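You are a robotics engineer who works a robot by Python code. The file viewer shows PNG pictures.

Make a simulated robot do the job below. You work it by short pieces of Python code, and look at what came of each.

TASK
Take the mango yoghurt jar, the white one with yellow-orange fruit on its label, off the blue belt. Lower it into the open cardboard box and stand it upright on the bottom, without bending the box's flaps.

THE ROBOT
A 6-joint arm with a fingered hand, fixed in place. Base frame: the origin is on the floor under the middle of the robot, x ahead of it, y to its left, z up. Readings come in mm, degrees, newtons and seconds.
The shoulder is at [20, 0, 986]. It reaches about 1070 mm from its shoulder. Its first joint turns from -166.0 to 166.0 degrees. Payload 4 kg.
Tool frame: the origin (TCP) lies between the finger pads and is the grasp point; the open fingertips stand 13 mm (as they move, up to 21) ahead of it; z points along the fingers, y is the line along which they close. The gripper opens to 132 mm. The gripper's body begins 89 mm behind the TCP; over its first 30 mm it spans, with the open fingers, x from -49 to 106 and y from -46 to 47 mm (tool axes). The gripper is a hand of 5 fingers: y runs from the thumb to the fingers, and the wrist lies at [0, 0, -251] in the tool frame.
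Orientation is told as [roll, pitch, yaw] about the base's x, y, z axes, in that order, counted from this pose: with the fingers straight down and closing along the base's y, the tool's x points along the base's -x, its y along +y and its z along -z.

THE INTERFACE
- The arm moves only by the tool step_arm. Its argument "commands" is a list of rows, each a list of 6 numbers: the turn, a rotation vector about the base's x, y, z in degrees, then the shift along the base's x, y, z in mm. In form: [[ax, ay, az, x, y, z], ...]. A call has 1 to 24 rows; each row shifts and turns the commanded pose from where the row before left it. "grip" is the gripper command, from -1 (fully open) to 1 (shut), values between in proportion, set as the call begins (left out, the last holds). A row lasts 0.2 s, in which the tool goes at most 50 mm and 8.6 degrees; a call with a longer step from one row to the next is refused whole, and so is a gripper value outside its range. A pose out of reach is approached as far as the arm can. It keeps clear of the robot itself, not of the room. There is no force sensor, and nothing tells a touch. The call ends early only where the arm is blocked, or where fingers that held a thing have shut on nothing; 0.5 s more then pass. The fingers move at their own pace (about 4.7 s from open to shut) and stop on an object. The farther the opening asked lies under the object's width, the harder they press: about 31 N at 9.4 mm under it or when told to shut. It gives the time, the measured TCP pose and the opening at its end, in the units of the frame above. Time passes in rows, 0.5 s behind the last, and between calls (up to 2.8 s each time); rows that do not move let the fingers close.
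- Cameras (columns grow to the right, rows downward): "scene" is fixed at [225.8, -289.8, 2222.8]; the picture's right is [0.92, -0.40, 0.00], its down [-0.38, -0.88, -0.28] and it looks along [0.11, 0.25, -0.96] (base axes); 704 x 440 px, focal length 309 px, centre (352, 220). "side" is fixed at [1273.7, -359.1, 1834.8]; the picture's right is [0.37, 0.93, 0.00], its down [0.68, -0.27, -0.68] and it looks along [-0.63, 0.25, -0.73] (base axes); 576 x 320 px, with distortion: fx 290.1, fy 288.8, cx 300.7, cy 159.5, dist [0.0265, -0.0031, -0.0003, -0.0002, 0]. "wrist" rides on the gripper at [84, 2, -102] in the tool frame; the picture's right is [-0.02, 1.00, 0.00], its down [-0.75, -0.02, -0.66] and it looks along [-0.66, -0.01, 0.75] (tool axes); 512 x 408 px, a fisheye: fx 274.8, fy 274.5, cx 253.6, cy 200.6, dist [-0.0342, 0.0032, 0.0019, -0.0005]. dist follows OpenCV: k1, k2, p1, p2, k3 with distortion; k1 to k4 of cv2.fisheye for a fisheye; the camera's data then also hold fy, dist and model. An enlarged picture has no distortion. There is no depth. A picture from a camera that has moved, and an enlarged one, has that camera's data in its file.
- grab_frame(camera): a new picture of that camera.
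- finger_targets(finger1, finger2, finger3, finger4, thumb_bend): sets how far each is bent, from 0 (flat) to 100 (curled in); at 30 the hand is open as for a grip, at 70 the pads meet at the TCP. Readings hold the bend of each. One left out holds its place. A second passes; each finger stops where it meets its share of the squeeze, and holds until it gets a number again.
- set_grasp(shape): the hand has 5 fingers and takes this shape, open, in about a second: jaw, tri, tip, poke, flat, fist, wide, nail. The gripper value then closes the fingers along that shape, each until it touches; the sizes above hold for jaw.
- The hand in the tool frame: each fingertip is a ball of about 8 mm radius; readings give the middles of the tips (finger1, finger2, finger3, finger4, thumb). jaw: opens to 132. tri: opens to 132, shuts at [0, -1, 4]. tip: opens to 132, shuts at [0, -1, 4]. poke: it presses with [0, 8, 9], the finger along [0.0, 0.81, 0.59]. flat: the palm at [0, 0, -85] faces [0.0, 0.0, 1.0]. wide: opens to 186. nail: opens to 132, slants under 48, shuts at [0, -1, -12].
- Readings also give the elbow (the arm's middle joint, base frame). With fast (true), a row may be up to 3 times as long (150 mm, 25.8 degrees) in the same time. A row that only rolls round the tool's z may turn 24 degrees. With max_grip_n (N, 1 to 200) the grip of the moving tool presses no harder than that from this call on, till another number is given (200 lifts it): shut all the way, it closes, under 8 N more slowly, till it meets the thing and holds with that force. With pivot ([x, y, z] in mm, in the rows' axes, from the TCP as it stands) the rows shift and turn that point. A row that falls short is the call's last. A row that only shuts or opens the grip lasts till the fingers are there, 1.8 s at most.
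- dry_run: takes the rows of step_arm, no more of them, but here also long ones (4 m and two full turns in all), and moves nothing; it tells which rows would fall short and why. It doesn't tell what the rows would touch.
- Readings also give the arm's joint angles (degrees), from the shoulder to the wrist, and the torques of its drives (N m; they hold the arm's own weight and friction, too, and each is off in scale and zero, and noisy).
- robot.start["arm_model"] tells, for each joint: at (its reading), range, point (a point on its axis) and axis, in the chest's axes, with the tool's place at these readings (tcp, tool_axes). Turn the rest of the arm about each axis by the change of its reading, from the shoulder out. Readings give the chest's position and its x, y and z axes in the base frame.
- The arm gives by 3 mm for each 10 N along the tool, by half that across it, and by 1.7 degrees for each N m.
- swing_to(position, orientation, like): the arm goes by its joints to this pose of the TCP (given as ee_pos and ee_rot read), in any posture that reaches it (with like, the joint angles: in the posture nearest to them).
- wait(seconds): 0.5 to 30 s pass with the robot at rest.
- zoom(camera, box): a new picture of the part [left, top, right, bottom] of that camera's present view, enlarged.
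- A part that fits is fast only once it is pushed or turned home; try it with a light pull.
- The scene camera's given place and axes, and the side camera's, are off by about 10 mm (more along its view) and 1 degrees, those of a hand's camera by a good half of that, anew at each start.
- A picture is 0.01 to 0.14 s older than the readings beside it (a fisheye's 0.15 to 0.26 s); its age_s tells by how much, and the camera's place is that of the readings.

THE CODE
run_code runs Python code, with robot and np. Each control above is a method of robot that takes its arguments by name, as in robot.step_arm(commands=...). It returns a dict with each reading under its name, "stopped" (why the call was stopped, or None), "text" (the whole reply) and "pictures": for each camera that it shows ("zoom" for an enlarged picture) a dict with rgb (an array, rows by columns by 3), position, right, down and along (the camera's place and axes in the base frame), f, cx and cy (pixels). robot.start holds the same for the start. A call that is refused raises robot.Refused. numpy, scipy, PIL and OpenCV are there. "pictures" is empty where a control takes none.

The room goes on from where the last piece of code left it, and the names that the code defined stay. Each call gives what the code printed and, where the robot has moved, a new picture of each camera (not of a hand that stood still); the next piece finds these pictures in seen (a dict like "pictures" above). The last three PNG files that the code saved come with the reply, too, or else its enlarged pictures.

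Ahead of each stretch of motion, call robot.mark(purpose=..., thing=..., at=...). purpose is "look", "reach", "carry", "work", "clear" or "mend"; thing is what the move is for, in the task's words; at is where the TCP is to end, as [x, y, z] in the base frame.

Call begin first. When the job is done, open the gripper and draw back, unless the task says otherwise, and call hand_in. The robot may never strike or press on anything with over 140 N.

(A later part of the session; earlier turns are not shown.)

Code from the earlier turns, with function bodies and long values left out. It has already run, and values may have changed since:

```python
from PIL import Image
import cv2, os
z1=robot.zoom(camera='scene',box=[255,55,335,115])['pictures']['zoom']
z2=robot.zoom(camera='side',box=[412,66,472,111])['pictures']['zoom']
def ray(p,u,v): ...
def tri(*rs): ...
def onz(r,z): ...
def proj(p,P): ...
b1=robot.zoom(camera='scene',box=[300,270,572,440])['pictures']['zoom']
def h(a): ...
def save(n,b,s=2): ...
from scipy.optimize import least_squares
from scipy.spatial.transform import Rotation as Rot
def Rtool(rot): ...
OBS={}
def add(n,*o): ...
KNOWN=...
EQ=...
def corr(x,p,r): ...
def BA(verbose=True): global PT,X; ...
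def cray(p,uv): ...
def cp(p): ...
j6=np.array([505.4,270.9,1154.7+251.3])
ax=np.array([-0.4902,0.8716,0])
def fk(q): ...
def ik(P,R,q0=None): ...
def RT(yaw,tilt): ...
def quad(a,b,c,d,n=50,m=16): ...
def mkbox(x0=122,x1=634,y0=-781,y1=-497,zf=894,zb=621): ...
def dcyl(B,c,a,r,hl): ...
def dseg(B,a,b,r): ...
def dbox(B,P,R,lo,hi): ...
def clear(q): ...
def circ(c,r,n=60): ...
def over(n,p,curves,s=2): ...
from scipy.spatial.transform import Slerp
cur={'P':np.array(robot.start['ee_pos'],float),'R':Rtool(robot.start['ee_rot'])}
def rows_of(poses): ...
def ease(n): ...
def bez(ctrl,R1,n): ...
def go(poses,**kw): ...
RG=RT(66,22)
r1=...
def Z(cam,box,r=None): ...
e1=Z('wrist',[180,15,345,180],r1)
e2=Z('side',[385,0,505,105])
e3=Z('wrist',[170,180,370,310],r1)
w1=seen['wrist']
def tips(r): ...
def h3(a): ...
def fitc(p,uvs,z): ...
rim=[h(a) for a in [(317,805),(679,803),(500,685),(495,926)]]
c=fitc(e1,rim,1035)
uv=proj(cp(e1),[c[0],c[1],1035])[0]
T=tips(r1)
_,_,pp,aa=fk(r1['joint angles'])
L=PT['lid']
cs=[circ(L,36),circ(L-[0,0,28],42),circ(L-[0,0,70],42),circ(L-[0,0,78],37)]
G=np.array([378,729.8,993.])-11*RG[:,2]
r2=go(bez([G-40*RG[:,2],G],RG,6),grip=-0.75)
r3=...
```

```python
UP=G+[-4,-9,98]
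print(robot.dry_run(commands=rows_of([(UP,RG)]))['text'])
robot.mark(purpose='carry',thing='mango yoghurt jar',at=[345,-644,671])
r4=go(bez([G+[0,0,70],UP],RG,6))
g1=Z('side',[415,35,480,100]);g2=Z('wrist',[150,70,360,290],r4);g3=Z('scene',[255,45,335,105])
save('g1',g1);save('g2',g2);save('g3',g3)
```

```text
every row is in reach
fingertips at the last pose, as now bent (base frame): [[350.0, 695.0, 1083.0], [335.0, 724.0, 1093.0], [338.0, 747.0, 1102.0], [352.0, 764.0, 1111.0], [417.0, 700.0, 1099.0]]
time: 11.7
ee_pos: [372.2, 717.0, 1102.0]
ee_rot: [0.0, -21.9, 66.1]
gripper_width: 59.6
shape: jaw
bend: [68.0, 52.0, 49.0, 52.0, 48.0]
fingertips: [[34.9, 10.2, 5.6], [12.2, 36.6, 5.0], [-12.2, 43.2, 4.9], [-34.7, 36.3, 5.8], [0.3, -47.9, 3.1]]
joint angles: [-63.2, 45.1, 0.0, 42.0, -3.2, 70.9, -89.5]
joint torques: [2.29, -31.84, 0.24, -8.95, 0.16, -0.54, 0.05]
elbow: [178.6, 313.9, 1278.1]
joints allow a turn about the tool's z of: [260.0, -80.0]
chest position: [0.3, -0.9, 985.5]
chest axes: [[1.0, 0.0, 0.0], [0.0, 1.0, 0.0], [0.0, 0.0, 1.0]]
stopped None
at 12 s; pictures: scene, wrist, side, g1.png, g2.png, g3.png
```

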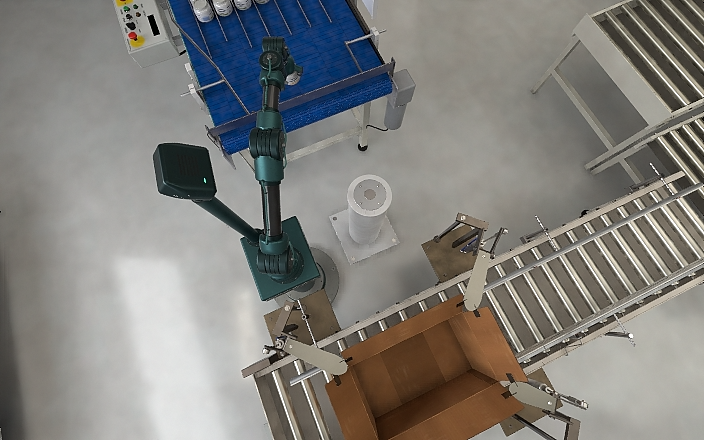

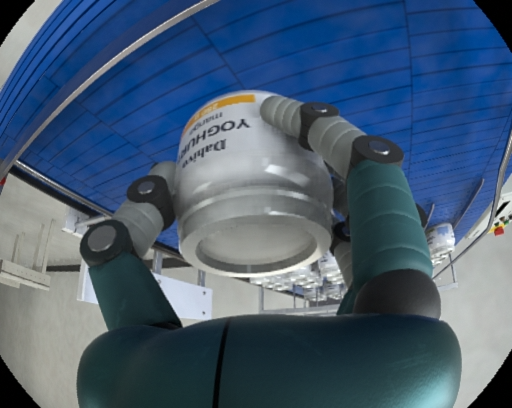

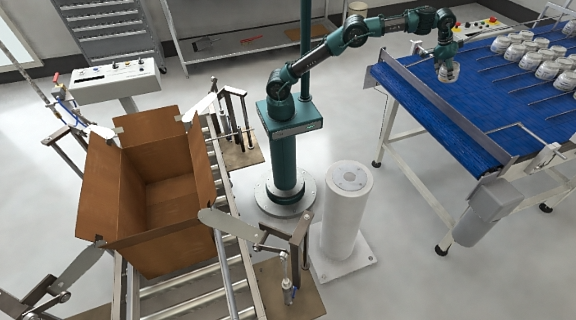

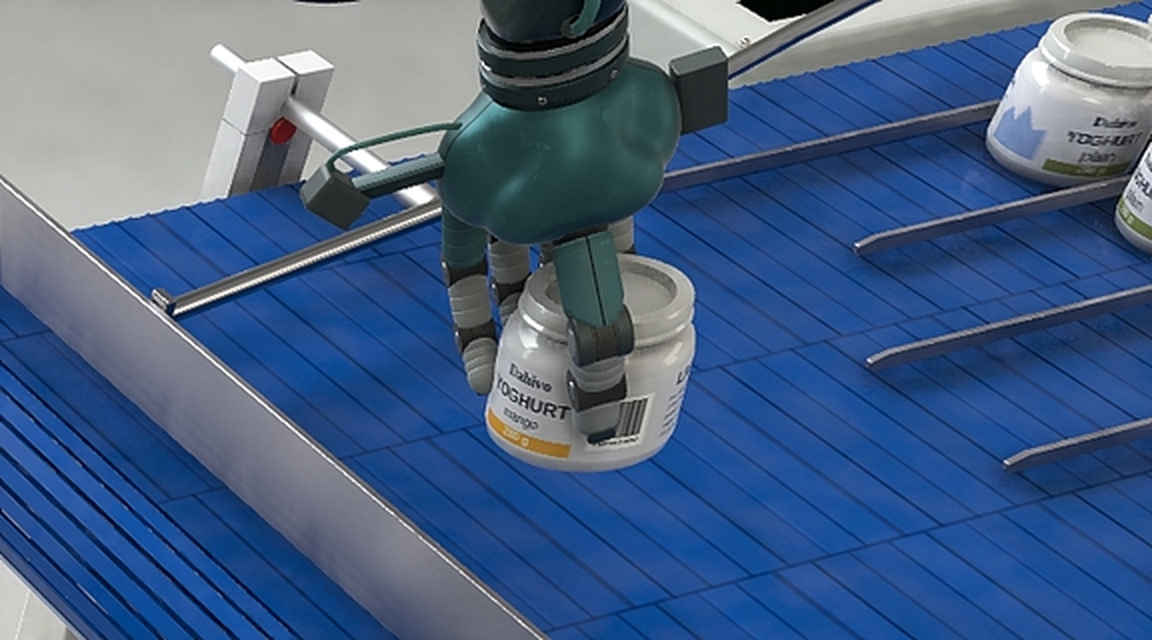

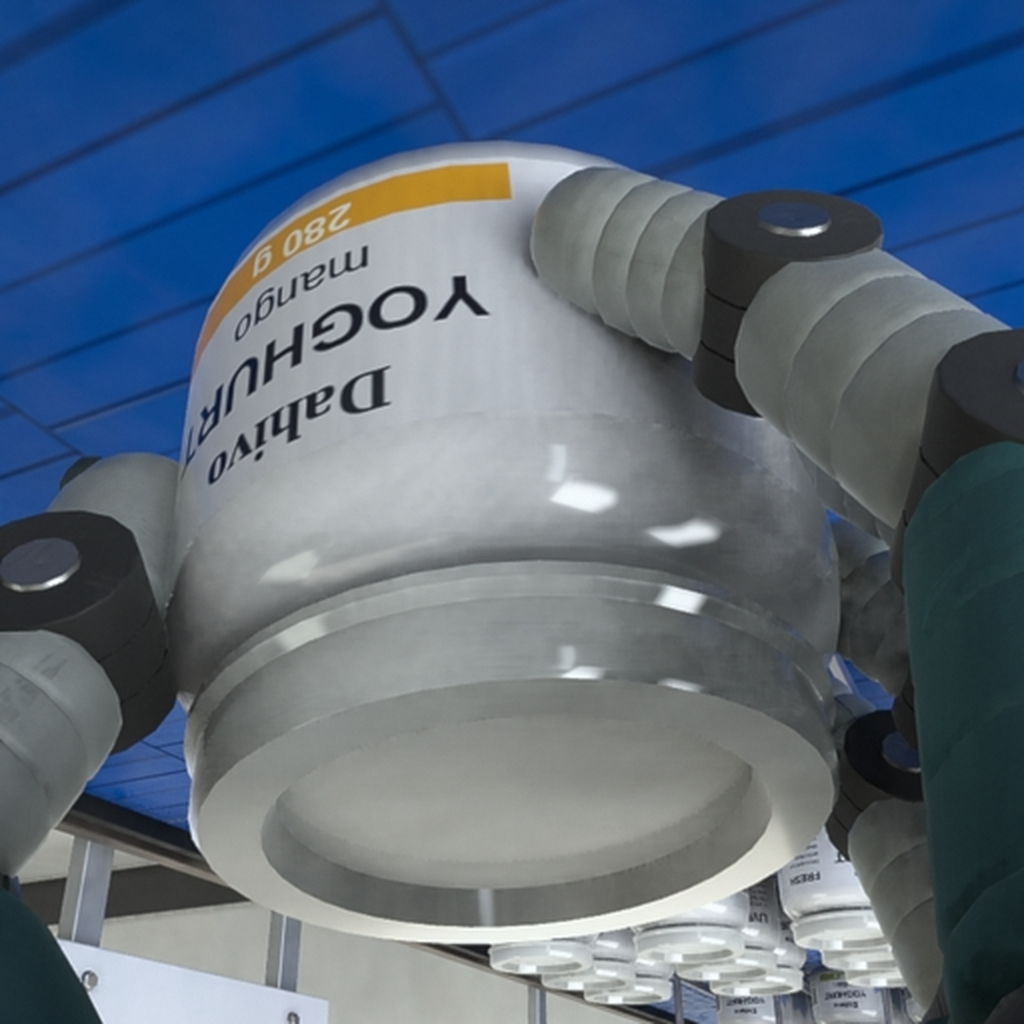

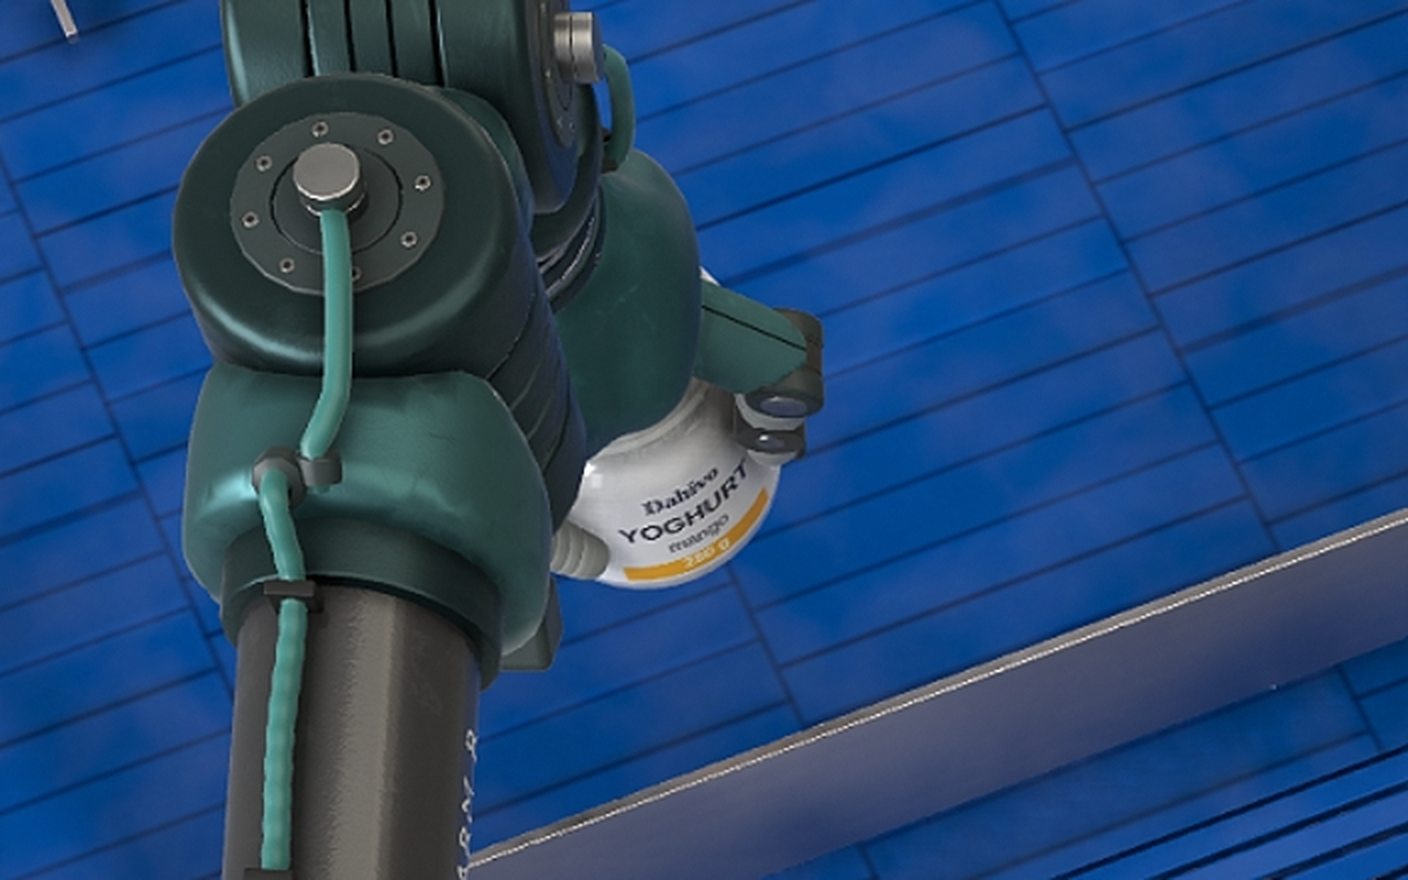

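```python
def oncyl(r,c,rad):
    o,d=r;o2=o[:2]-c[:2];a=d[:2]@d[:2];b=2*o2@d[:2];cc=o2@o2-rad**2;t=(-b-np.sqrt(b*b-4*a*cc))/2/a;return o+t*d-c
M=[oncyl(cray(e1,h(a)),L,41.5) for a in [(548,303),(549,329),(457,437)]];print(np.round(M,1))
outer=[h(a) for a in [(199,825),(250,757),(400,695),(560,678),(720,696),(832,790),(760,882),(620,930),(480,941),(320,921),(230,878)]]
inner=[h(a) for a in [(262,835),(772,800),(485,928),(330,900),(680,888),(560,716)]]
def fitjar(x):
    c=x[:3];R=Rot.from_rotvec(x[3:6],degrees=True).as_matrix();n=R[:,2];res=[]
    for pts,rad in ((outer,35.7),(inner,28.2)):
        for u in pts:
            o,d=cray(g2,u);Q=o+d*((c-o)@n)/(d@n);res.append(np.linalg.norm(Q-c)-rad)
    for m,u in zip(M,[(509,163),(511,198),(389,367)]):
        o,d=cray(g2,h(u));res+=list(np.cross(c+R@m-o,d))
    return res
s=least_squares(fitjar,[*(L+[0,0,98]),0,0,0]);print(s.x.round(1),np.round(s.fun,1))
Rj=Rot.from_rotvec(s.x[3:],degrees=True).as_matrix();R4=Rtool(r4['ee_rot'])
cT=R4.T@(s.x[:3]-np.array(r4['ee_pos']));RjT=R4.T@Rj;nT=RjT[:,2];print('axis',Rj[:,2],'tool',cT,nT,'bottom',cT-78*nT)
def jarcurves(r):
    R=Rtool(r['ee_rot']);return [(circ([0,0,-dz],rad)@RjT.T+cT)@R.T+np.array(r['ee_pos']) for dz,rad in ((0,35.7),(28,41.5),(70,41.5),(78,36))]
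over('g1',g1,jarcurves(r4));over('g2',g2,jarcurves(r4))
print(jarcurves(r3)[3][:,2].min(),jarcurves(r4)[3][:,2].min())
```

```text
[[-24.3 -33.6 -65.4]
 [-24.3 -33.7 -59. ]
 [-11.9 -39.8 -34.1]]
[ 373.7  723.4 1135.3    5.    -6.1    7.1] [-0.3 -0.7 -0.3 -0.3 -0.1 -0.9 -0.3  0.5 -0.5 -0.9 -0.8  0.6  0.2  1.6
  0.3 -0.7  0.4 -0.4  0.2  0.  -0.3  0.1 -0.  -0.5  0.2 -0.1]
axis [-0.10129686 -0.09398434  0.99040693] tool [-18.38390191   1.24774481 -28.51982599] [-0.25160684  0.05453409 -0.9662919 ] bottom [ 1.24143151 -3.00591425 46.85094203]
955.6960873594327 1053.0960873594327
at 12 s; pictures: g1.png, g2.png
```

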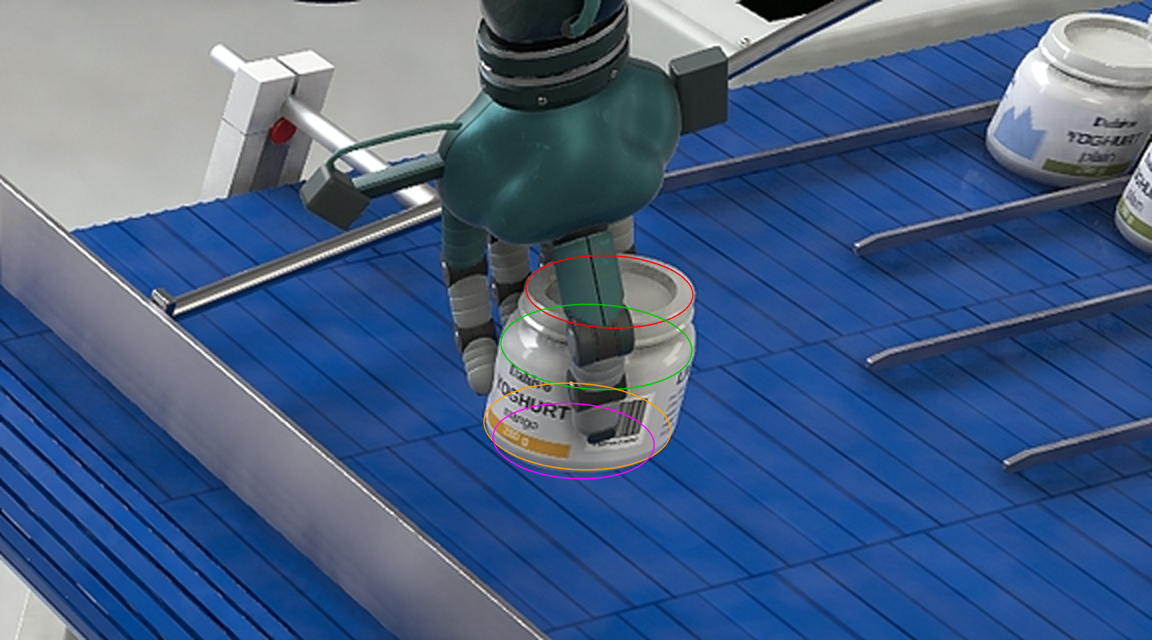

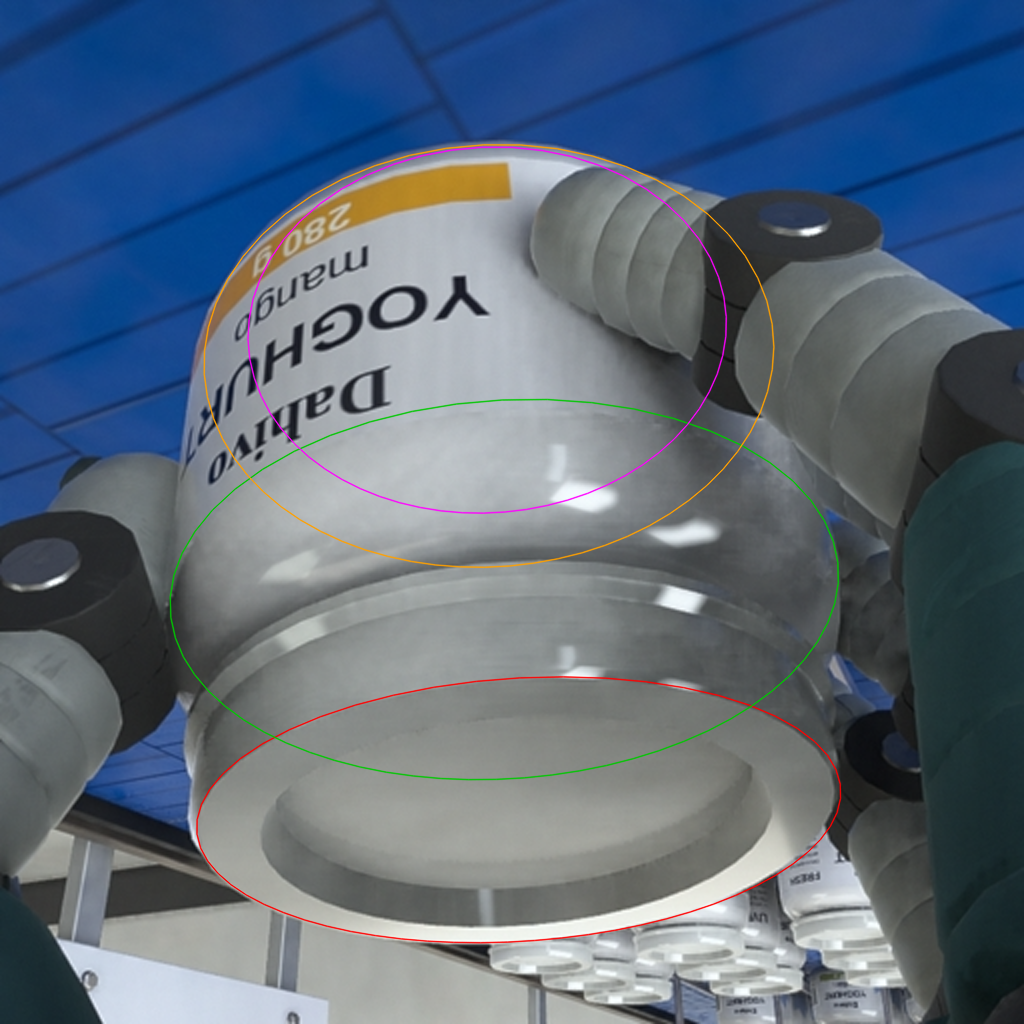

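```python
BX=mkbox(121,637,-787,-502,897,624)
def level(yaw):
    R=RT(yaw,15);n=R@nT;a=np.cross(n,[0,0,1]);return Rot.from_rotvec(a/np.linalg.norm(a)*np.arcsin(np.linalg.norm(a))).as_matrix()@R
for yaw in (0,-8):
  for x in (320,340,360):
    for y in (-645,-652):
        q,e=ik(np.array([x,y,668.]),level(yaw));print(yaw,x,y,q.round(0),round(e,1),clear(q))
RP=level(-4);PL=np.array([340,-646,669.])
from scipy.interpolate import CubicSpline
W=np.array([UP,[388,620,1122],[450,330,1135],[480,0,1135],[440,-300,1132],[392,-470,1122],[358,-585,1085],[342,-638,1010],[340,-646,930]])
d=np.r_[0,np.cumsum(np.linalg.norm(np.diff(W,axis=0),axis=1))];sp=CubicSpline(d,W,bc_type='natural');print(d)
st=np.r_[12,26,40,[48]*19,40,24, 20,36,[46]*7,38,26,12];st=st*d[-1]/st.sum();ss=np.cumsum(st)
sl=Slerp([0,1],Rot.from_matrix([cur['R'],RP]))
def sm(t): t=np.clip(t,0,1);return 3*t*t-2*t**3
path=[(sp(a),sl(sm((a-30)/(d[6]-30))).as_matrix()) for a in ss]
q=r4['joint angles']
for p,R in path:
    q,e=ik(p,R,q);print(p.round(0),q.round(0),round(e,1),min(clear(q).values()),int(dcyl(BX,p+R@(cT-39*nT),R@nT,42,39)))
rw=np.array(rows_of(path));print(len(rw),np.linalg.norm(rw[:,:3],axis=1).max(),np.linalg.norm(rw[:,3:],axis=1).max())
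print(robot.dry_run(commands=rows_of(path[1::2]+[(PL,RP)]))['text'])
```

```text
0 320 -645 [  73.   65.    0.   72.  -19.   40. -149.] 0.0 {'up': 66, 'elb': 61, 'fore': 33, 'j5': 49, 'j6': 65, 'hand': 45, 'fing': 48}
0 320 -652 [  73.   66.    0.   70.  -20.   41. -149.] 0.0 {'up': 60, 'elb': 55, 'fore': 32, 'j5': 48, 'j6': 58, 'hand': 45, 'fing': 41}
0 340 -645 [  71.   66.    0.   70.  -20.   41. -147.] 0.0 {'up': 61, 'elb': 55, 'fore': 29, 'j5': 64, 'j6': 64, 'hand': 65, 'fing': 48}
0 340 -652 [  71.   67.    0.   68.  -20.   42. -147.] 0.0 {'up': 55, 'elb': 49, 'fore': 28, 'j5': 63, 'j6': 57, 'hand': 65, 'fing': 41}
0 360 -645 [  70.   67.    0.   68.  -20.   42. -145.] 0.0 {'up': 55, 'elb': 48, 'fore': 25, 'j5': 67, 'j6': 64, 'hand': 76, 'fing': 48}
0 360 -652 [  70.   67.    0.   66.  -20.   43. -145.] 0.0 {'up': 49, 'elb': 42, 'fore': 23, 'j5': 72, 'j6': 57, 'hand': 69, 'fing': 41}
-8 320 -645 [  72.   64.    0.   75.  -18.   36. -142.] 0.0 {'up': 73, 'elb': 69, 'fore': 34, 'j5': 51, 'j6': 70, 'hand': 39, 'fing': 47}
-8 320 -652 [  72.   65.    0.   73.  -18.   37. -142.] 0.0 {'up': 68, 'elb': 63, 'fore': 34, 'j5': 50, 'j6': 67, 'hand': 39, 'fing': 40}
-8 340 -645 [  71.   65.    0.   73.  -18.   37. -141.] 0.0 {'up': 69, 'elb': 63, 'fore': 31, 'j5': 63, 'j6': 73, 'hand': 59, 'fing': 47}
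-8 340 -652 [  71.   65.    0.   71.  -18.   38. -140.] 0.0 {'up': 63, 'elb': 57, 'fore': 30, 'j5': 65, 'j6': 66, 'hand': 59, 'fing': 40}
-8 360 -645 [  69.   66.    0.   70.  -18.   38. -139.] 0.0 {'up': 64, 'elb': 56, 'fore': 26, 'j5': 62, 'j6': 73, 'hand': 73, 'fing': 47}
-8 360 -652 [  69.   66.    0.   69.  -19.   39. -138.] 0.0 {'up': 58, 'elb': 51, 'fore': 25, 'j5': 66, 'j6': 66, 'hand': 67, 'fing': 40}
[   0.          100.47050314  397.30884298  728.6696735  1031.33946056
 1208.26882499 1333.76782897 1426.98799847 1507.41187552]
[ 374.  705. 1104.] [-63.  43.   0.  46.  -4.  69. -90.] 0.0 392 1101
[ 378.  680. 1110.] [-61.  39.   0.  53.  -4.  66. -90.] 0.0 390 1077
[ 384.  642. 1118.] [-59.  34.   0.  61.  -6.  63. -91.] 0.0 388 1039
[ 393.  595. 1126.] [-56.  28.   0.  70.  -7.  60. -92.] 0.0 387 994
[ 402.  549. 1131.] [-52.  24.   0.  76.  -8.  58. -93.] 0.0 385 948
[ 413.  502. 1134.] [-49.  19.   0.  82. -10.  57. -94.] 0.0 384 901
[ 423.  455. 1135.] [-44.  16.   0.  88. -11.  55. -95.] 0.0 384 854
[ 434.  408. 1136.] [-40.  13.   0.  92. -12.  55. -96.] 0.0 384 807
[ 444.  361. 1135.] [-35.  10.   0.  96. -14.  54. -97.] 0.0 384 759
[ 453.  314. 1135.] [-29.   7.   0.  99. -15.  54. -98.] 0.0 383 712
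[ 461.  266. 1135.] [-24.   5.   0. 102. -17.  54. -99.] 0.0 383 664
[ 468.  219. 1135.] [ -18.    4.    0.  104.  -18.   54. -100.] 0.0 383 616
[ 473.  171. 1135.] [ -11.    2.    0.  105.  -20.   54. -101.] 0.0 382 567
[ 477.  123. 1135.] [  -5.    2.    0.  106.  -22.   55. -102.] 0.0 382 519
[ 480.   75. 1135.] [   2.    1.    0.  106.  -23.   56. -103.] 0.0 381 471
[ 480.   27. 1135.] [   8.    1.    0.  106.  -25.   57. -105.] 0.0 367 423
[ 479.  -21. 1135.] [  15.    2.    0.  106.  -27.   58. -106.] 0.0 320 374
[ 477.  -69. 1135.] [  21.    2.    0.  105.  -28.   59. -107.] 0.0 274 326
[ 472. -117. 1135.] [  27.    4.    0.  103.  -29.   60. -108.] 0.0 229 279
[ 466. -165. 1134.] [  33.    5.    0.  101.  -31.   61. -109.] 0.0 185 232
[ 458. -212. 1134.] [  39.    7.    0.   99.  -32.   62. -109.] 0.0 144 187
[ 449. -259. 1133.] [  44.   10.    0.   96.  -33.   63. -110.] 0.0 108 143
[ 440. -298. 1132.] [  48.   12.    0.   93.  -35.   64. -110.] 0.0 85 110
[ 435. -321. 1131.] [  50.   13.    0.   91.  -36.   65. -110.] 0.0 76 92
[ 430. -341. 1131.] [  52.   15.    0.   89.  -37.   65. -110.] 0.0 74 80
[ 420. -375. 1130.] [  55.   17.    0.   86.  -39.   66. -109.] 0.0 75 66
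[ 407. -419. 1127.] [  59.   21.    0.   81.  -42.   68. -108.] 0.0 74 63
[ 394. -463. 1123.] [  63.   25.    0.   74.  -47.   70. -105.] 0.0 73 59
[ 381. -508. 1116.] [ 67.  31.   0.  65. -56.  72. -98.] 0.0 69 66
[ 368. -551. 1104.] [ 70.  39.   0.  52. -72.  75. -84.] 3.1 66 92
[ 357. -589. 1082.] [ 72.  43.   0.  49. -68.  74. -90.] 7.9 78 113
[ 347. -620. 1048.] [ 74.  47.   0.  47. -65.  74. -95.] 6.8 87 121
[ 342. -639. 1006.] [ 74.  51.   0.  45. -62.  73. -99.] 0.0 85 115
[ 340. -645.  968.] [  73.   48.    0.   57.  -41.   67. -120.] 0.0 69 101
[ 340. -646.  942.] [  73.   48.    0.   61.  -35.   64. -125.] 0.0 59 97
[ 340. -646.  930.] [  72.   48.    0.   63.  -33.   62. -127.] 0.0 55 97
36 3.873965292135287 48.2322314833082
would fall short: row 15, 16 (row 15: the arm can't take that pose from this posture; short by 10.0 mm and 0.0 degrees; another posture of the arm reaches the last pose)
fingertips at the last pose, as now bent (base frame): [[308.0, -633.0, 656.0], [332.0, -608.0, 664.0], [356.0, -604.0, 670.0], [378.0, -611.0, 676.0], [337.0, -693.0, 664.0]]
at 12 s; pictures: scene, wrist, side
```

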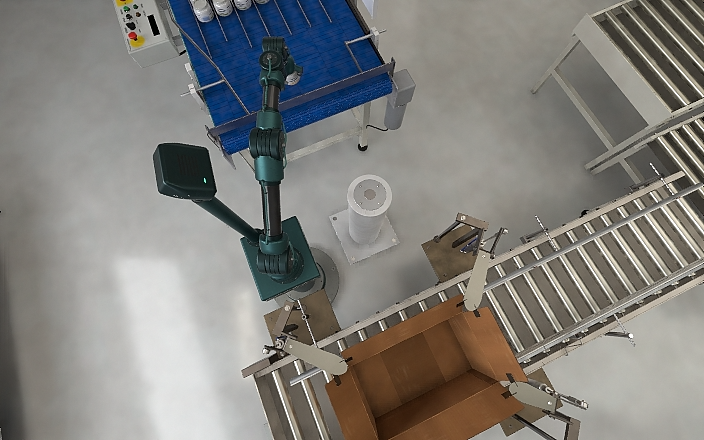

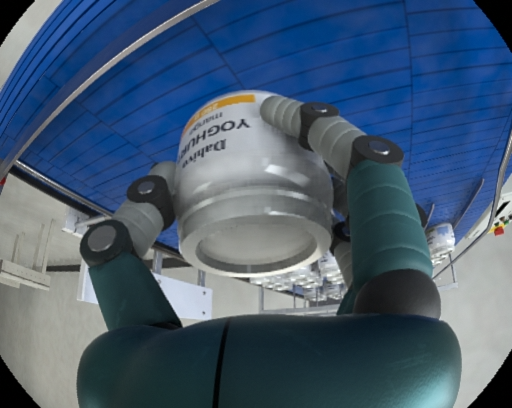

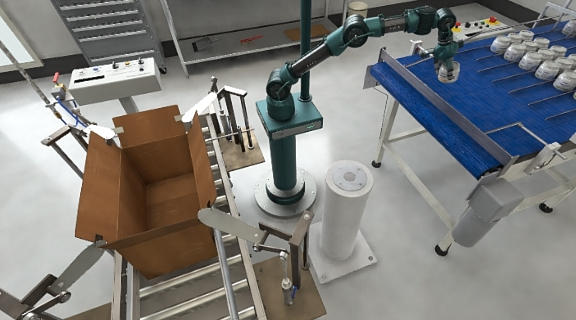

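```python
RP=level(-8);PL=np.array([330,-646,669.])
W=np.array([UP,[386,620,1120],[435,330,1128],[450,0,1126],[392,-300,1120],[335,-460,1106],[320,-555,1058],[325,-618,975],[330,-644,880]])
d=np.r_[0,np.cumsum(np.linalg.norm(np.diff(W,axis=0),axis=1))];sp=CubicSpline(d,W,bc_type='natural');print(d)
st=np.r_[12,26,40,[48]*19,40,24, 20,36,[46]*8,38,26,12];st=st*d[-1]/st.sum();ss=np.cumsum(st)
sl=Slerp([0,1],Rot.from_matrix([cur['R'],RP]))
path=[(sp(a),sl(sm((a-30)/(d[6]-30))).as_matrix()) for a in ss]
q=r4['joint angles']
for i,(p,R) in enumerate(path):
    q,e=ik(p,R,q)
    if i<5 or i>20: print(p.round(0),q.round(0),round(e,1),min(clear(q).values()),int(dcyl(BX,p+R@(cT-39*nT),R@nT,42,39)))
rw=np.array(rows_of(path));print(len(rw),np.linalg.norm(rw[:,:3],axis=1).max(),np.linalg.norm(rw[:,3:],axis=1).max())
print(robot.dry_run(commands=rows_of(path[1:24:3]+path[24:]+[(PL,RP)]))['text'])
```

```text
[   0.           99.7818319   394.00113786  724.34792534 1029.96206114
 1200.38799813 1307.8775325  1412.19915059 1510.81963528]
[ 374.  706. 1104.] [-63.  43.   0.  46.  -4.  69. -90.] 0.0 392 1102
[ 377.  681. 1109.] [-61.  39.   0.  53.  -4.  66. -90.] 0.0 391 1078
[ 383.  643. 1116.] [-59.  34.   0.  62.  -5.  63. -91.] 0.0 388 1041
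[ 390.  598. 1123.] [-56.  28.   0.  70.  -7.  60. -92.] 0.0 387 996
[ 397.  552. 1127.] [-53.  24.   0.  77.  -8.  58. -93.] 0.0 385 951
[ 412. -235. 1121.] [  44.    4.    0.  105.  -29.   59. -112.] 0.0 121 160
[ 401. -273. 1120.] [  48.    6.    0.  103.  -30.   60. -113.] 0.0 92 125
[ 394. -295. 1120.] [  51.    7.    0.  102.  -31.   61. -114.] 0.0 78 105
[ 387. -313. 1120.] [  53.    8.    0.  100.  -31.   61. -114.] 0.0 69 89
[ 375. -347. 1120.] [  57.   10.    0.   98.  -32.   62. -115.] 0.0 63 66
[ 359. -389. 1118.] [  61.   13.    0.   94.  -34.   64. -115.] 0.0 64 54
[ 344. -430. 1113.] [  65.   16.    0.   90.  -36.   65. -115.] 0.0 61 48
[ 332. -472. 1102.] [  68.   20.    0.   85.  -37.   65. -116.] 0.0 53 39
[ 324. -513. 1085.] [  70.   25.    0.   80.  -37.   66. -117.] 0.0 38 51
[ 320. -551. 1061.] [  72.   30.    0.   76.  -37.   66. -118.] 0.0 38 70
[ 321. -583. 1030.] [  73.   35.    0.   72.  -36.   65. -120.] 0.0 49 81
[ 324. -609.  993.] [  73.   39.    0.   70.  -34.   63. -123.] 0.0 51 83
[ 327. -627.  952.] [  73.   43.    0.   70.  -30.   60. -127.] 0.0 44 85
[ 328. -636.  916.] [  72.   46.    0.   70.  -28.   58. -130.] 0.0 45 94
[ 330. -642.  892.] [  72.   48.    0.   70.  -26.   56. -131.] 0.0 50 99
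[ 330. -644.  880.] [  72.   49.    0.   70.  -26.   55. -132.] 0.0 50 99
37 4.060817089950307 46.891362119878245
every row is in reach
fingertips at the last pose, as now bent (base frame): [[300.0, -630.0, 656.0], [325.0, -607.0, 664.0], [349.0, -605.0, 671.0], [370.0, -614.0, 676.0], [324.0, -693.0, 664.0]]
at 12 s; pictures: scene, wrist, side
```

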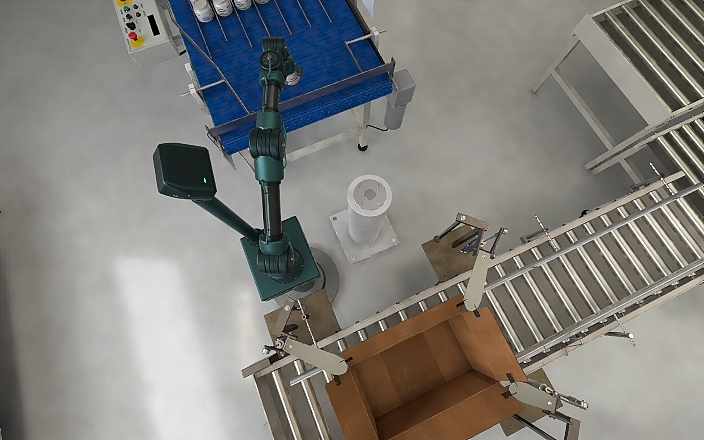

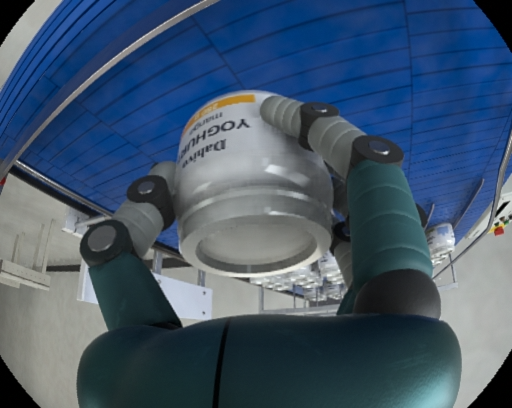

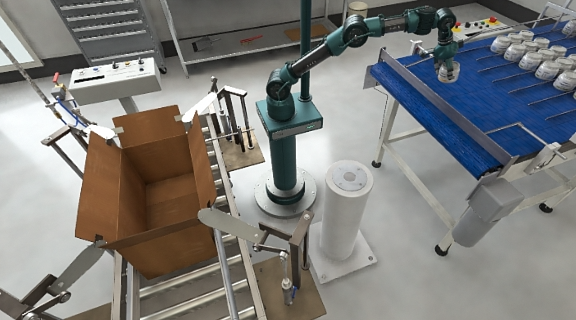

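```python
W=np.array([UP,[386,620,1120],[435,330,1128],[450,0,1128],[392,-300,1126],[335,-460,1114],[320,-558,1068],[325,-623,980],[330,-645,880]])
d=np.r_[0,np.cumsum(np.linalg.norm(np.diff(W,axis=0),axis=1))];sp=CubicSpline(d,W,bc_type='natural');ss=np.cumsum(st*d[-1]/st.sum())
path=[(sp(a),sl(sm((a-30)/(d[6]-30))).as_matrix()) for a in ss]
t=robot.dry_run(commands=rows_of(path[1:24:3]+path[24:]+[(PL,RP)]))['text'];assert t.startswith('every'),t
robot.mark(purpose='carry',thing='mango yoghurt jar',at=PL.tolist())
r5=go(path[:24])
assert r5['stopped'] is None and abs(r5['bend'][4]-48)<3 and np.linalg.norm(np.array(r5['ee_pos'])-cur['P'])<8
r6=go(path[24:])
k1=Z('scene',[300,270,572,440]);k2=Z('side',[60,70,280,270]);k3=Z('wrist',[150,70,360,290],r6)
w6=robot.grab_frame(camera='wrist')['pictures']['wrist'];w6['cam']='wrist';w6['Rt']=Rtool(r6['ee_rot'])
def rect(x0,x1,y0,y1,z): c=np.array([[x0,y0,z],[x1,y0,z],[x1,y1,z],[x0,y1,z],[x0,y0,z]],float);return np.vstack([np.linspace(a,b,30) for a,b in zip(c,c[1:])])
save('k1',k1);save('k2',k2);save('w6',w6,3)
```

```text
time: 17.0
ee_pos: [391.8, -302.4, 1127.4]
ee_rot: [3.7, -16.0, 0.0]
gripper_width: 59.7
shape: jaw
bend: [68.0, 52.0, 49.0, 52.0, 48.0]
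fingertips: [[34.9, 10.2, 5.6], [12.2, 36.6, 5.0], [-12.2, 43.2, 4.9], [-34.7, 36.3, 5.8], [0.3, -47.9, 3.1]]
joint angles: [52.3, 7.0, 0.0, 100.3, -32.7, 61.7, -112.4]
joint torques: [1.45, -16.23, 0.27, -7.85, -0.15, -0.55, -0.05]
elbow: [78.7, -75.1, 1431.1]
joints allow a turn about the tool's z of: [280.0, -60.0]
chest position: [0.3, -0.9, 985.5]
chest axes: [[1.0, 0.0, 0.0], [0.0, 1.0, 0.0], [0.0, 0.0, 1.0]]
stopped None
time: 19.9
ee_pos: [331.4, -644.1, 879.8]
ee_rot: [3.3, -14.6, -8.7]
gripper_width: 59.7
shape: jaw
bend: [68.0, 52.0, 49.0, 52.0, 48.0]
fingertips: [[34.9, 10.2, 5.6], [12.2, 36.6, 5.0], [-12.2, 43.2, 4.9], [-34.7, 36.3, 5.8], [0.3, -47.9, 3.1]]
joint angles: [72.3, 48.7, 0.0, 69.9, -26.0, 55.0, -131.8]
joint torques: [1.2, -34.1, 0.54, -6.93, -0.28, -0.37, 0.01]
elbow: [130.2, -350.1, 1254.4]
joints allow a turn about the tool's z of: [300.0, -40.0]
chest position: [0.3, -0.9, 985.5]
chest axes: [[1.0, 0.0, 0.0], [0.0, 1.0, 0.0], [0.0, 0.0, 1.0]]
stopped None
at 20 s; pictures: scene, wrist, side, k1.png, k2.png, w6.png
```

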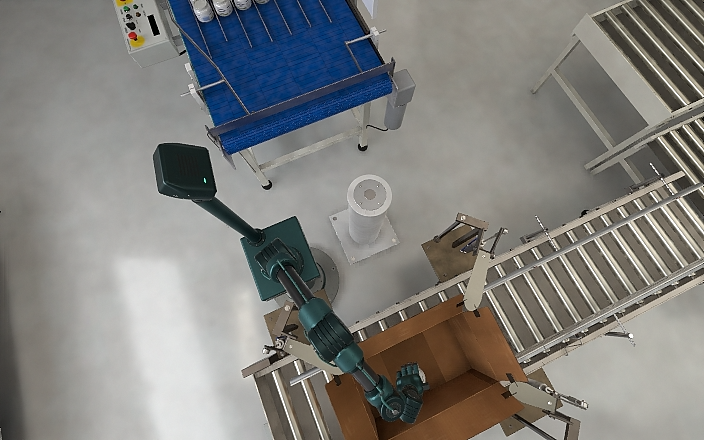

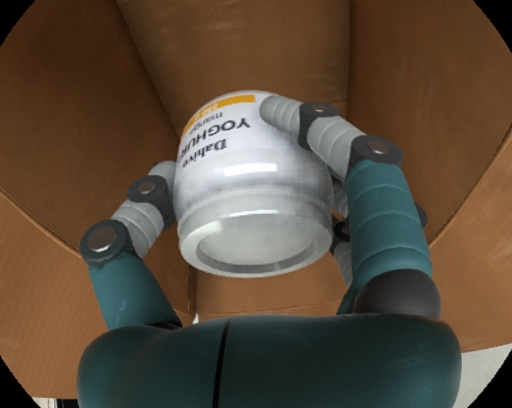

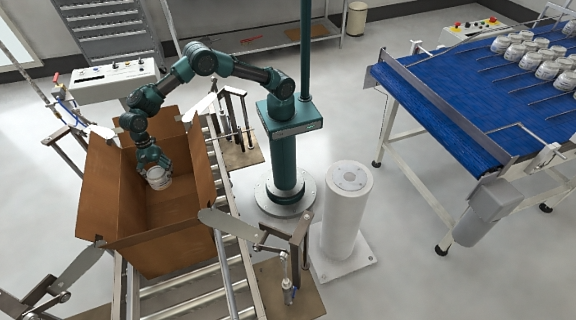

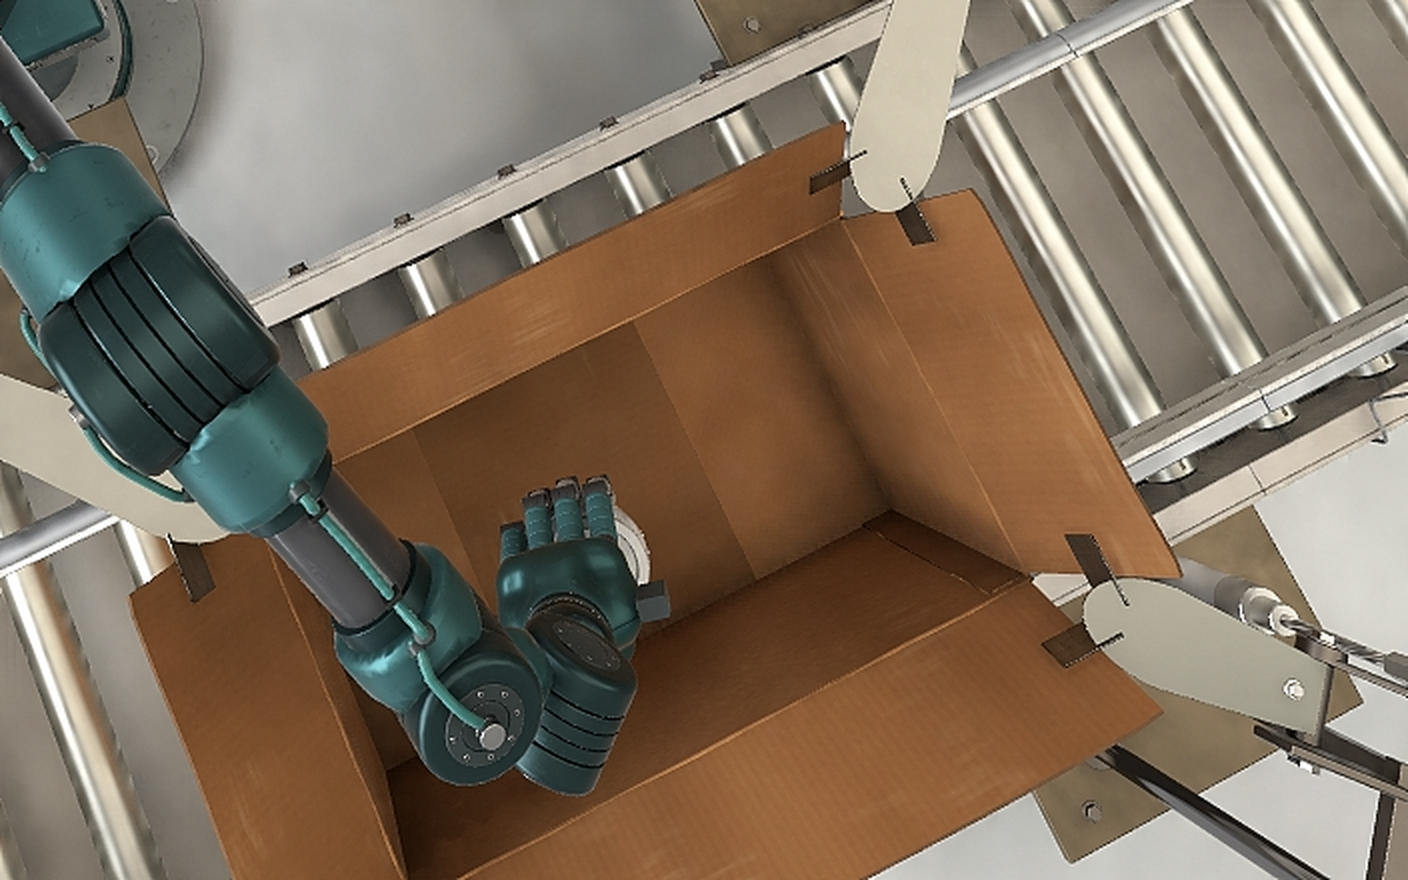

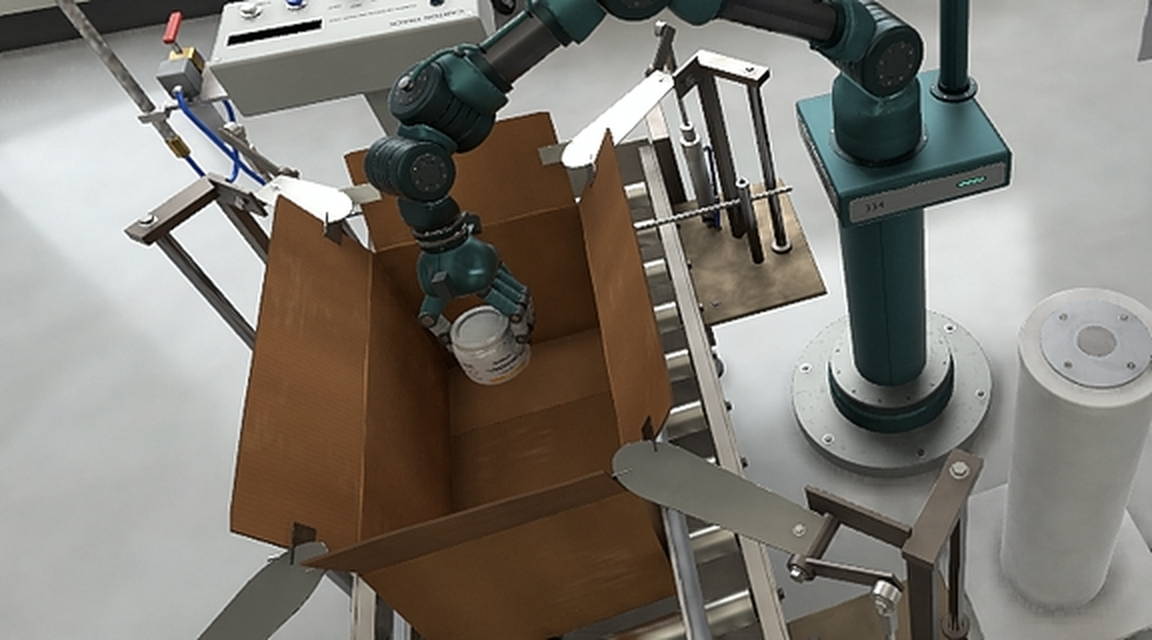

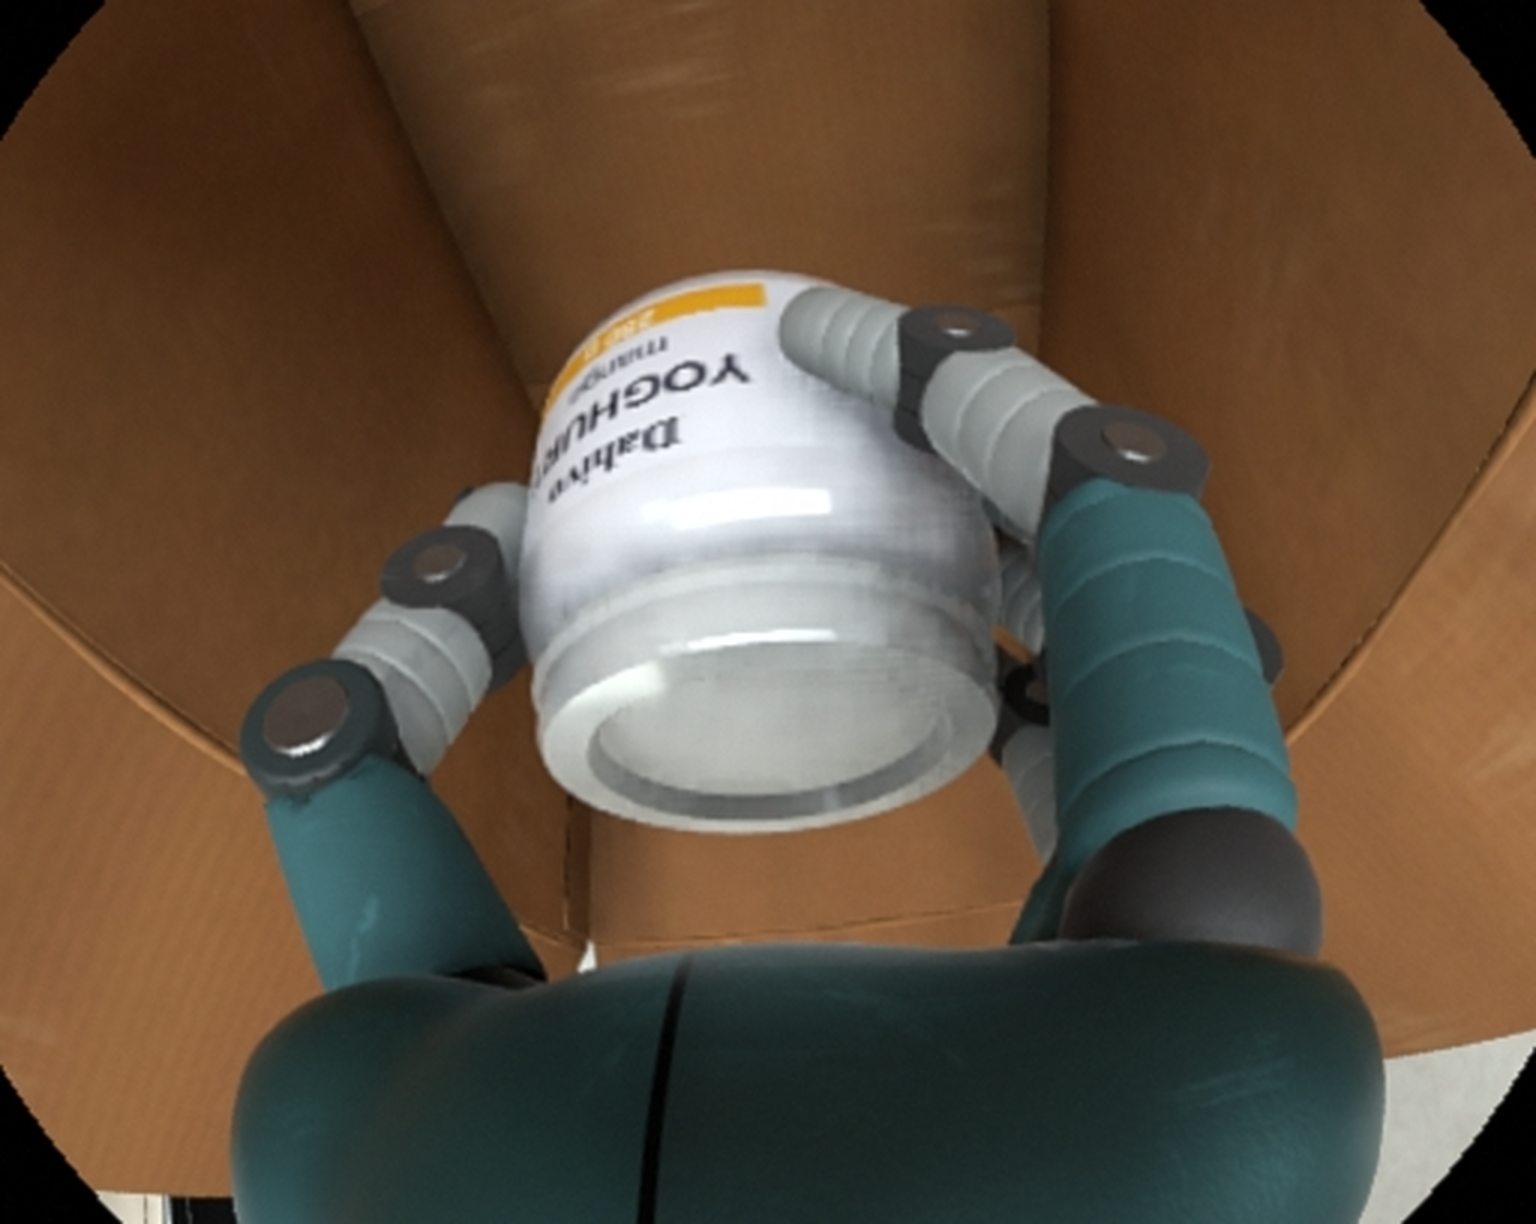

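```python
add('bot flap',(w6,h3((356,14))))
add('bot flap2',(w6,h3((526,386))),(b1,h((755,579))))
add('fold xh yl',(w6,h3((588,942))))
EQ.append((['bot flap','bot flap2'],2,1.));EQ.append((['bot flap','bot flap2','bot xl yl'],1,3.))
BA()
for z in (615,625,635): print(z,[onz(cray(w6,h3(a)),z) for a in [(356,14),(526,386),(1039,305),(1049,20)]])
print([onz(cray(w6,h3(a)),PT['fold xh yl'][2]) for a in [(0,570),(240,768),(1290,737),(1530,378)]])
m1=Z('wrist',[100,0,370,140],r6)
def enh(n,p,s=2):
    g=cv2.cvtColor(np.ascontiguousarray(p['rgb']),cv2.COLOR_RGB2GRAY);g=cv2.createCLAHE(5,(3,3)).apply(g);Image.fromarray(cv2.resize(g,None,fx=s,fy=s,interpolation=cv2.INTER_CUBIC)).save(n+'.png')
enh('m1',m1)
m2=Z('side',[115,140,215,235]);over('m2',m2,jarcurves(r6)+[circ(PT['bot flap'],4),circ(PT['bot xl yl'],4)],3)
```

```text
[ -3.26 -19.43   7.     0.17  -0.03  -0.35   8.98  -2.21   3.95  -0.22
  -0.74   0.81   0.9    0.26  -6.98   0.02  -0.35   0.31] 19.00523695139133
fold xl yh [ 120.9 -505.3  884.8] [2.9 2.3 3. ] [1.2, 1.5]
fold xh yl [ 640.1 -791.5  883.8] [3.8 2.1 2.1] [2.0, 2.9, 1.1]
bot xl yl [ 121.3 -790.   616.3] [3.9 2.7 5.3] [0.4, 0.5]
bot flap [ 262.  -790.8  610.5] [2.6 2.4 4.6] [1.0, 1.0, 0.3]
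flap yh xl [ 122.8 -428.8 1008. ] [2.6 2.2 3.6] [0.5, 0.6]
flap xl yh [  26.4 -509.5  991.1] [2.8 2.4 4. ] [0.2, 0.3]
flap xh yl [ 696.1 -786.1 1013. ] [3.5 2.8 3.3] [1.0, 0.6]
flap yl xh [ 638.9 -850.5 1015.8] [3.6 2.9 3.3] [0.3, 0.2]
lane0 [  63.8 1085.5  970.3] [3.  4.5 2.5] [0.8, 1.0]
lane1 [ 169.4 1155.2  970.3] [3.  4.7 2.5] [0.5, 1.1]
lane2 [ 273.3 1067.   969.9] [2.7 4.3 2.5] [0.2, 0.3]
lane3 [ 379.7 1061.7  970.2] [2.2 4.2 2.3] [1.8, 1.3, 0.7]
lane4 [ 485.1 1063.5  970. ] [2.1 3.9 2.3] [1.0, 1.1, 0.3]
lane5 [ 594.9 1072.3  969.9] [2.3 3.7 2.2] [1.0, 0.7, 0.3]
lane6 [ 703.2 1055.9  969.4] [2.4 3.6 2.2] [1.5, 1.7, 0.8]
guide [ 705.8  870.4 1003. ] [2.3 4.4 3.6] [1.4, 1.2]
lid [ 377.7  732.  1035.7] [1.6 2.9 2.6] [0.3, 0.3, 0.0]
pil [536.3 176.1 738.8] [2.1 2.  3. ] [0.1, 0.5, 0.2]
pb1 [475.6 150.  740.5] [2.2 1.9 2.5] [0.9, 0.6, 0.3]
pb2 [510.6 236.9 740.5] [2.1 2.  2.5] [1.3, 0.3, 0.3]
pb3 [597.2 202.2 740.6] [2.1 2.  2.5] [2.0, 0.2, 0.7]
pb4 [562.6 114.6 740.5] [2.1 2.  2.4] [1.8, 0.7, 0.3]
fb1 [370.3  14.3   6.4] [4.5 3.1 8.9] [0.6, 0.6]
fb2 [369.8 347.3   6.4] [4.4 4.1 8.9] [0.6, 0.5]
fb3 [699.8  15.1   6.4] [4.4 3.4 8.9] [1.6, 1.2]
post [ 803.4 -157.9  980.5] [2.4 2.3 2.4] [1.1, 0.9, 1.1]
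thumb [ 506.3  195.6 1149.8] [1.5 1.6 1.8] [0.8, 1.0]
j6cap [ 527.5  231.8 1404.7] [1.5 1.7 1.7] [0.2, 0.3]
beltA [404.3 624.3 956.7] [2.1 3.3 3.4] [0.7, 0.7]
thumb2 [ 436.2  660.4 1098.9] [1.7 1.8 1.6] [0.5]
f1b [ 285.7  690.9 1083.8] [1.8 1.8 1.6] [0.7]
j6cap2 [ 368.9  584.7 1334.3] [2.1 2.1 1.8] [0.5]
bot flap2 [ 495.9 -789.8  610.6] [4.3 2.4 4.6] [0.2, 1.0]
615 [array([ 261.3, -789. ,  615. ]), array([ 492.7, -788.1,  615. ]), array([ 493.4, -502.7,  615. ]), array([ 328.1, -502.3,  615. ])]
625 [array([ 260.2, -784.5,  625. ]), array([ 484.9, -783.6,  625. ]), array([ 485.7, -506.4,  625. ]), array([ 325.1, -506.1,  625. ])]
635 [array([ 259.1, -780.1,  635. ]), array([ 477.2, -779.2,  635. ]), array([ 477.9, -510.2,  635. ]), array([ 322.1, -509.8,  635. ])]
[array([ 288.4, -803.8,  883.8]), array([ 388.3, -809. ,  883.8]), array([ 469.5, -486. ,  883.8]), array([ 304.3, -492.1,  883.8])]
at 20 s; pictures: m1.png, m2.png
```

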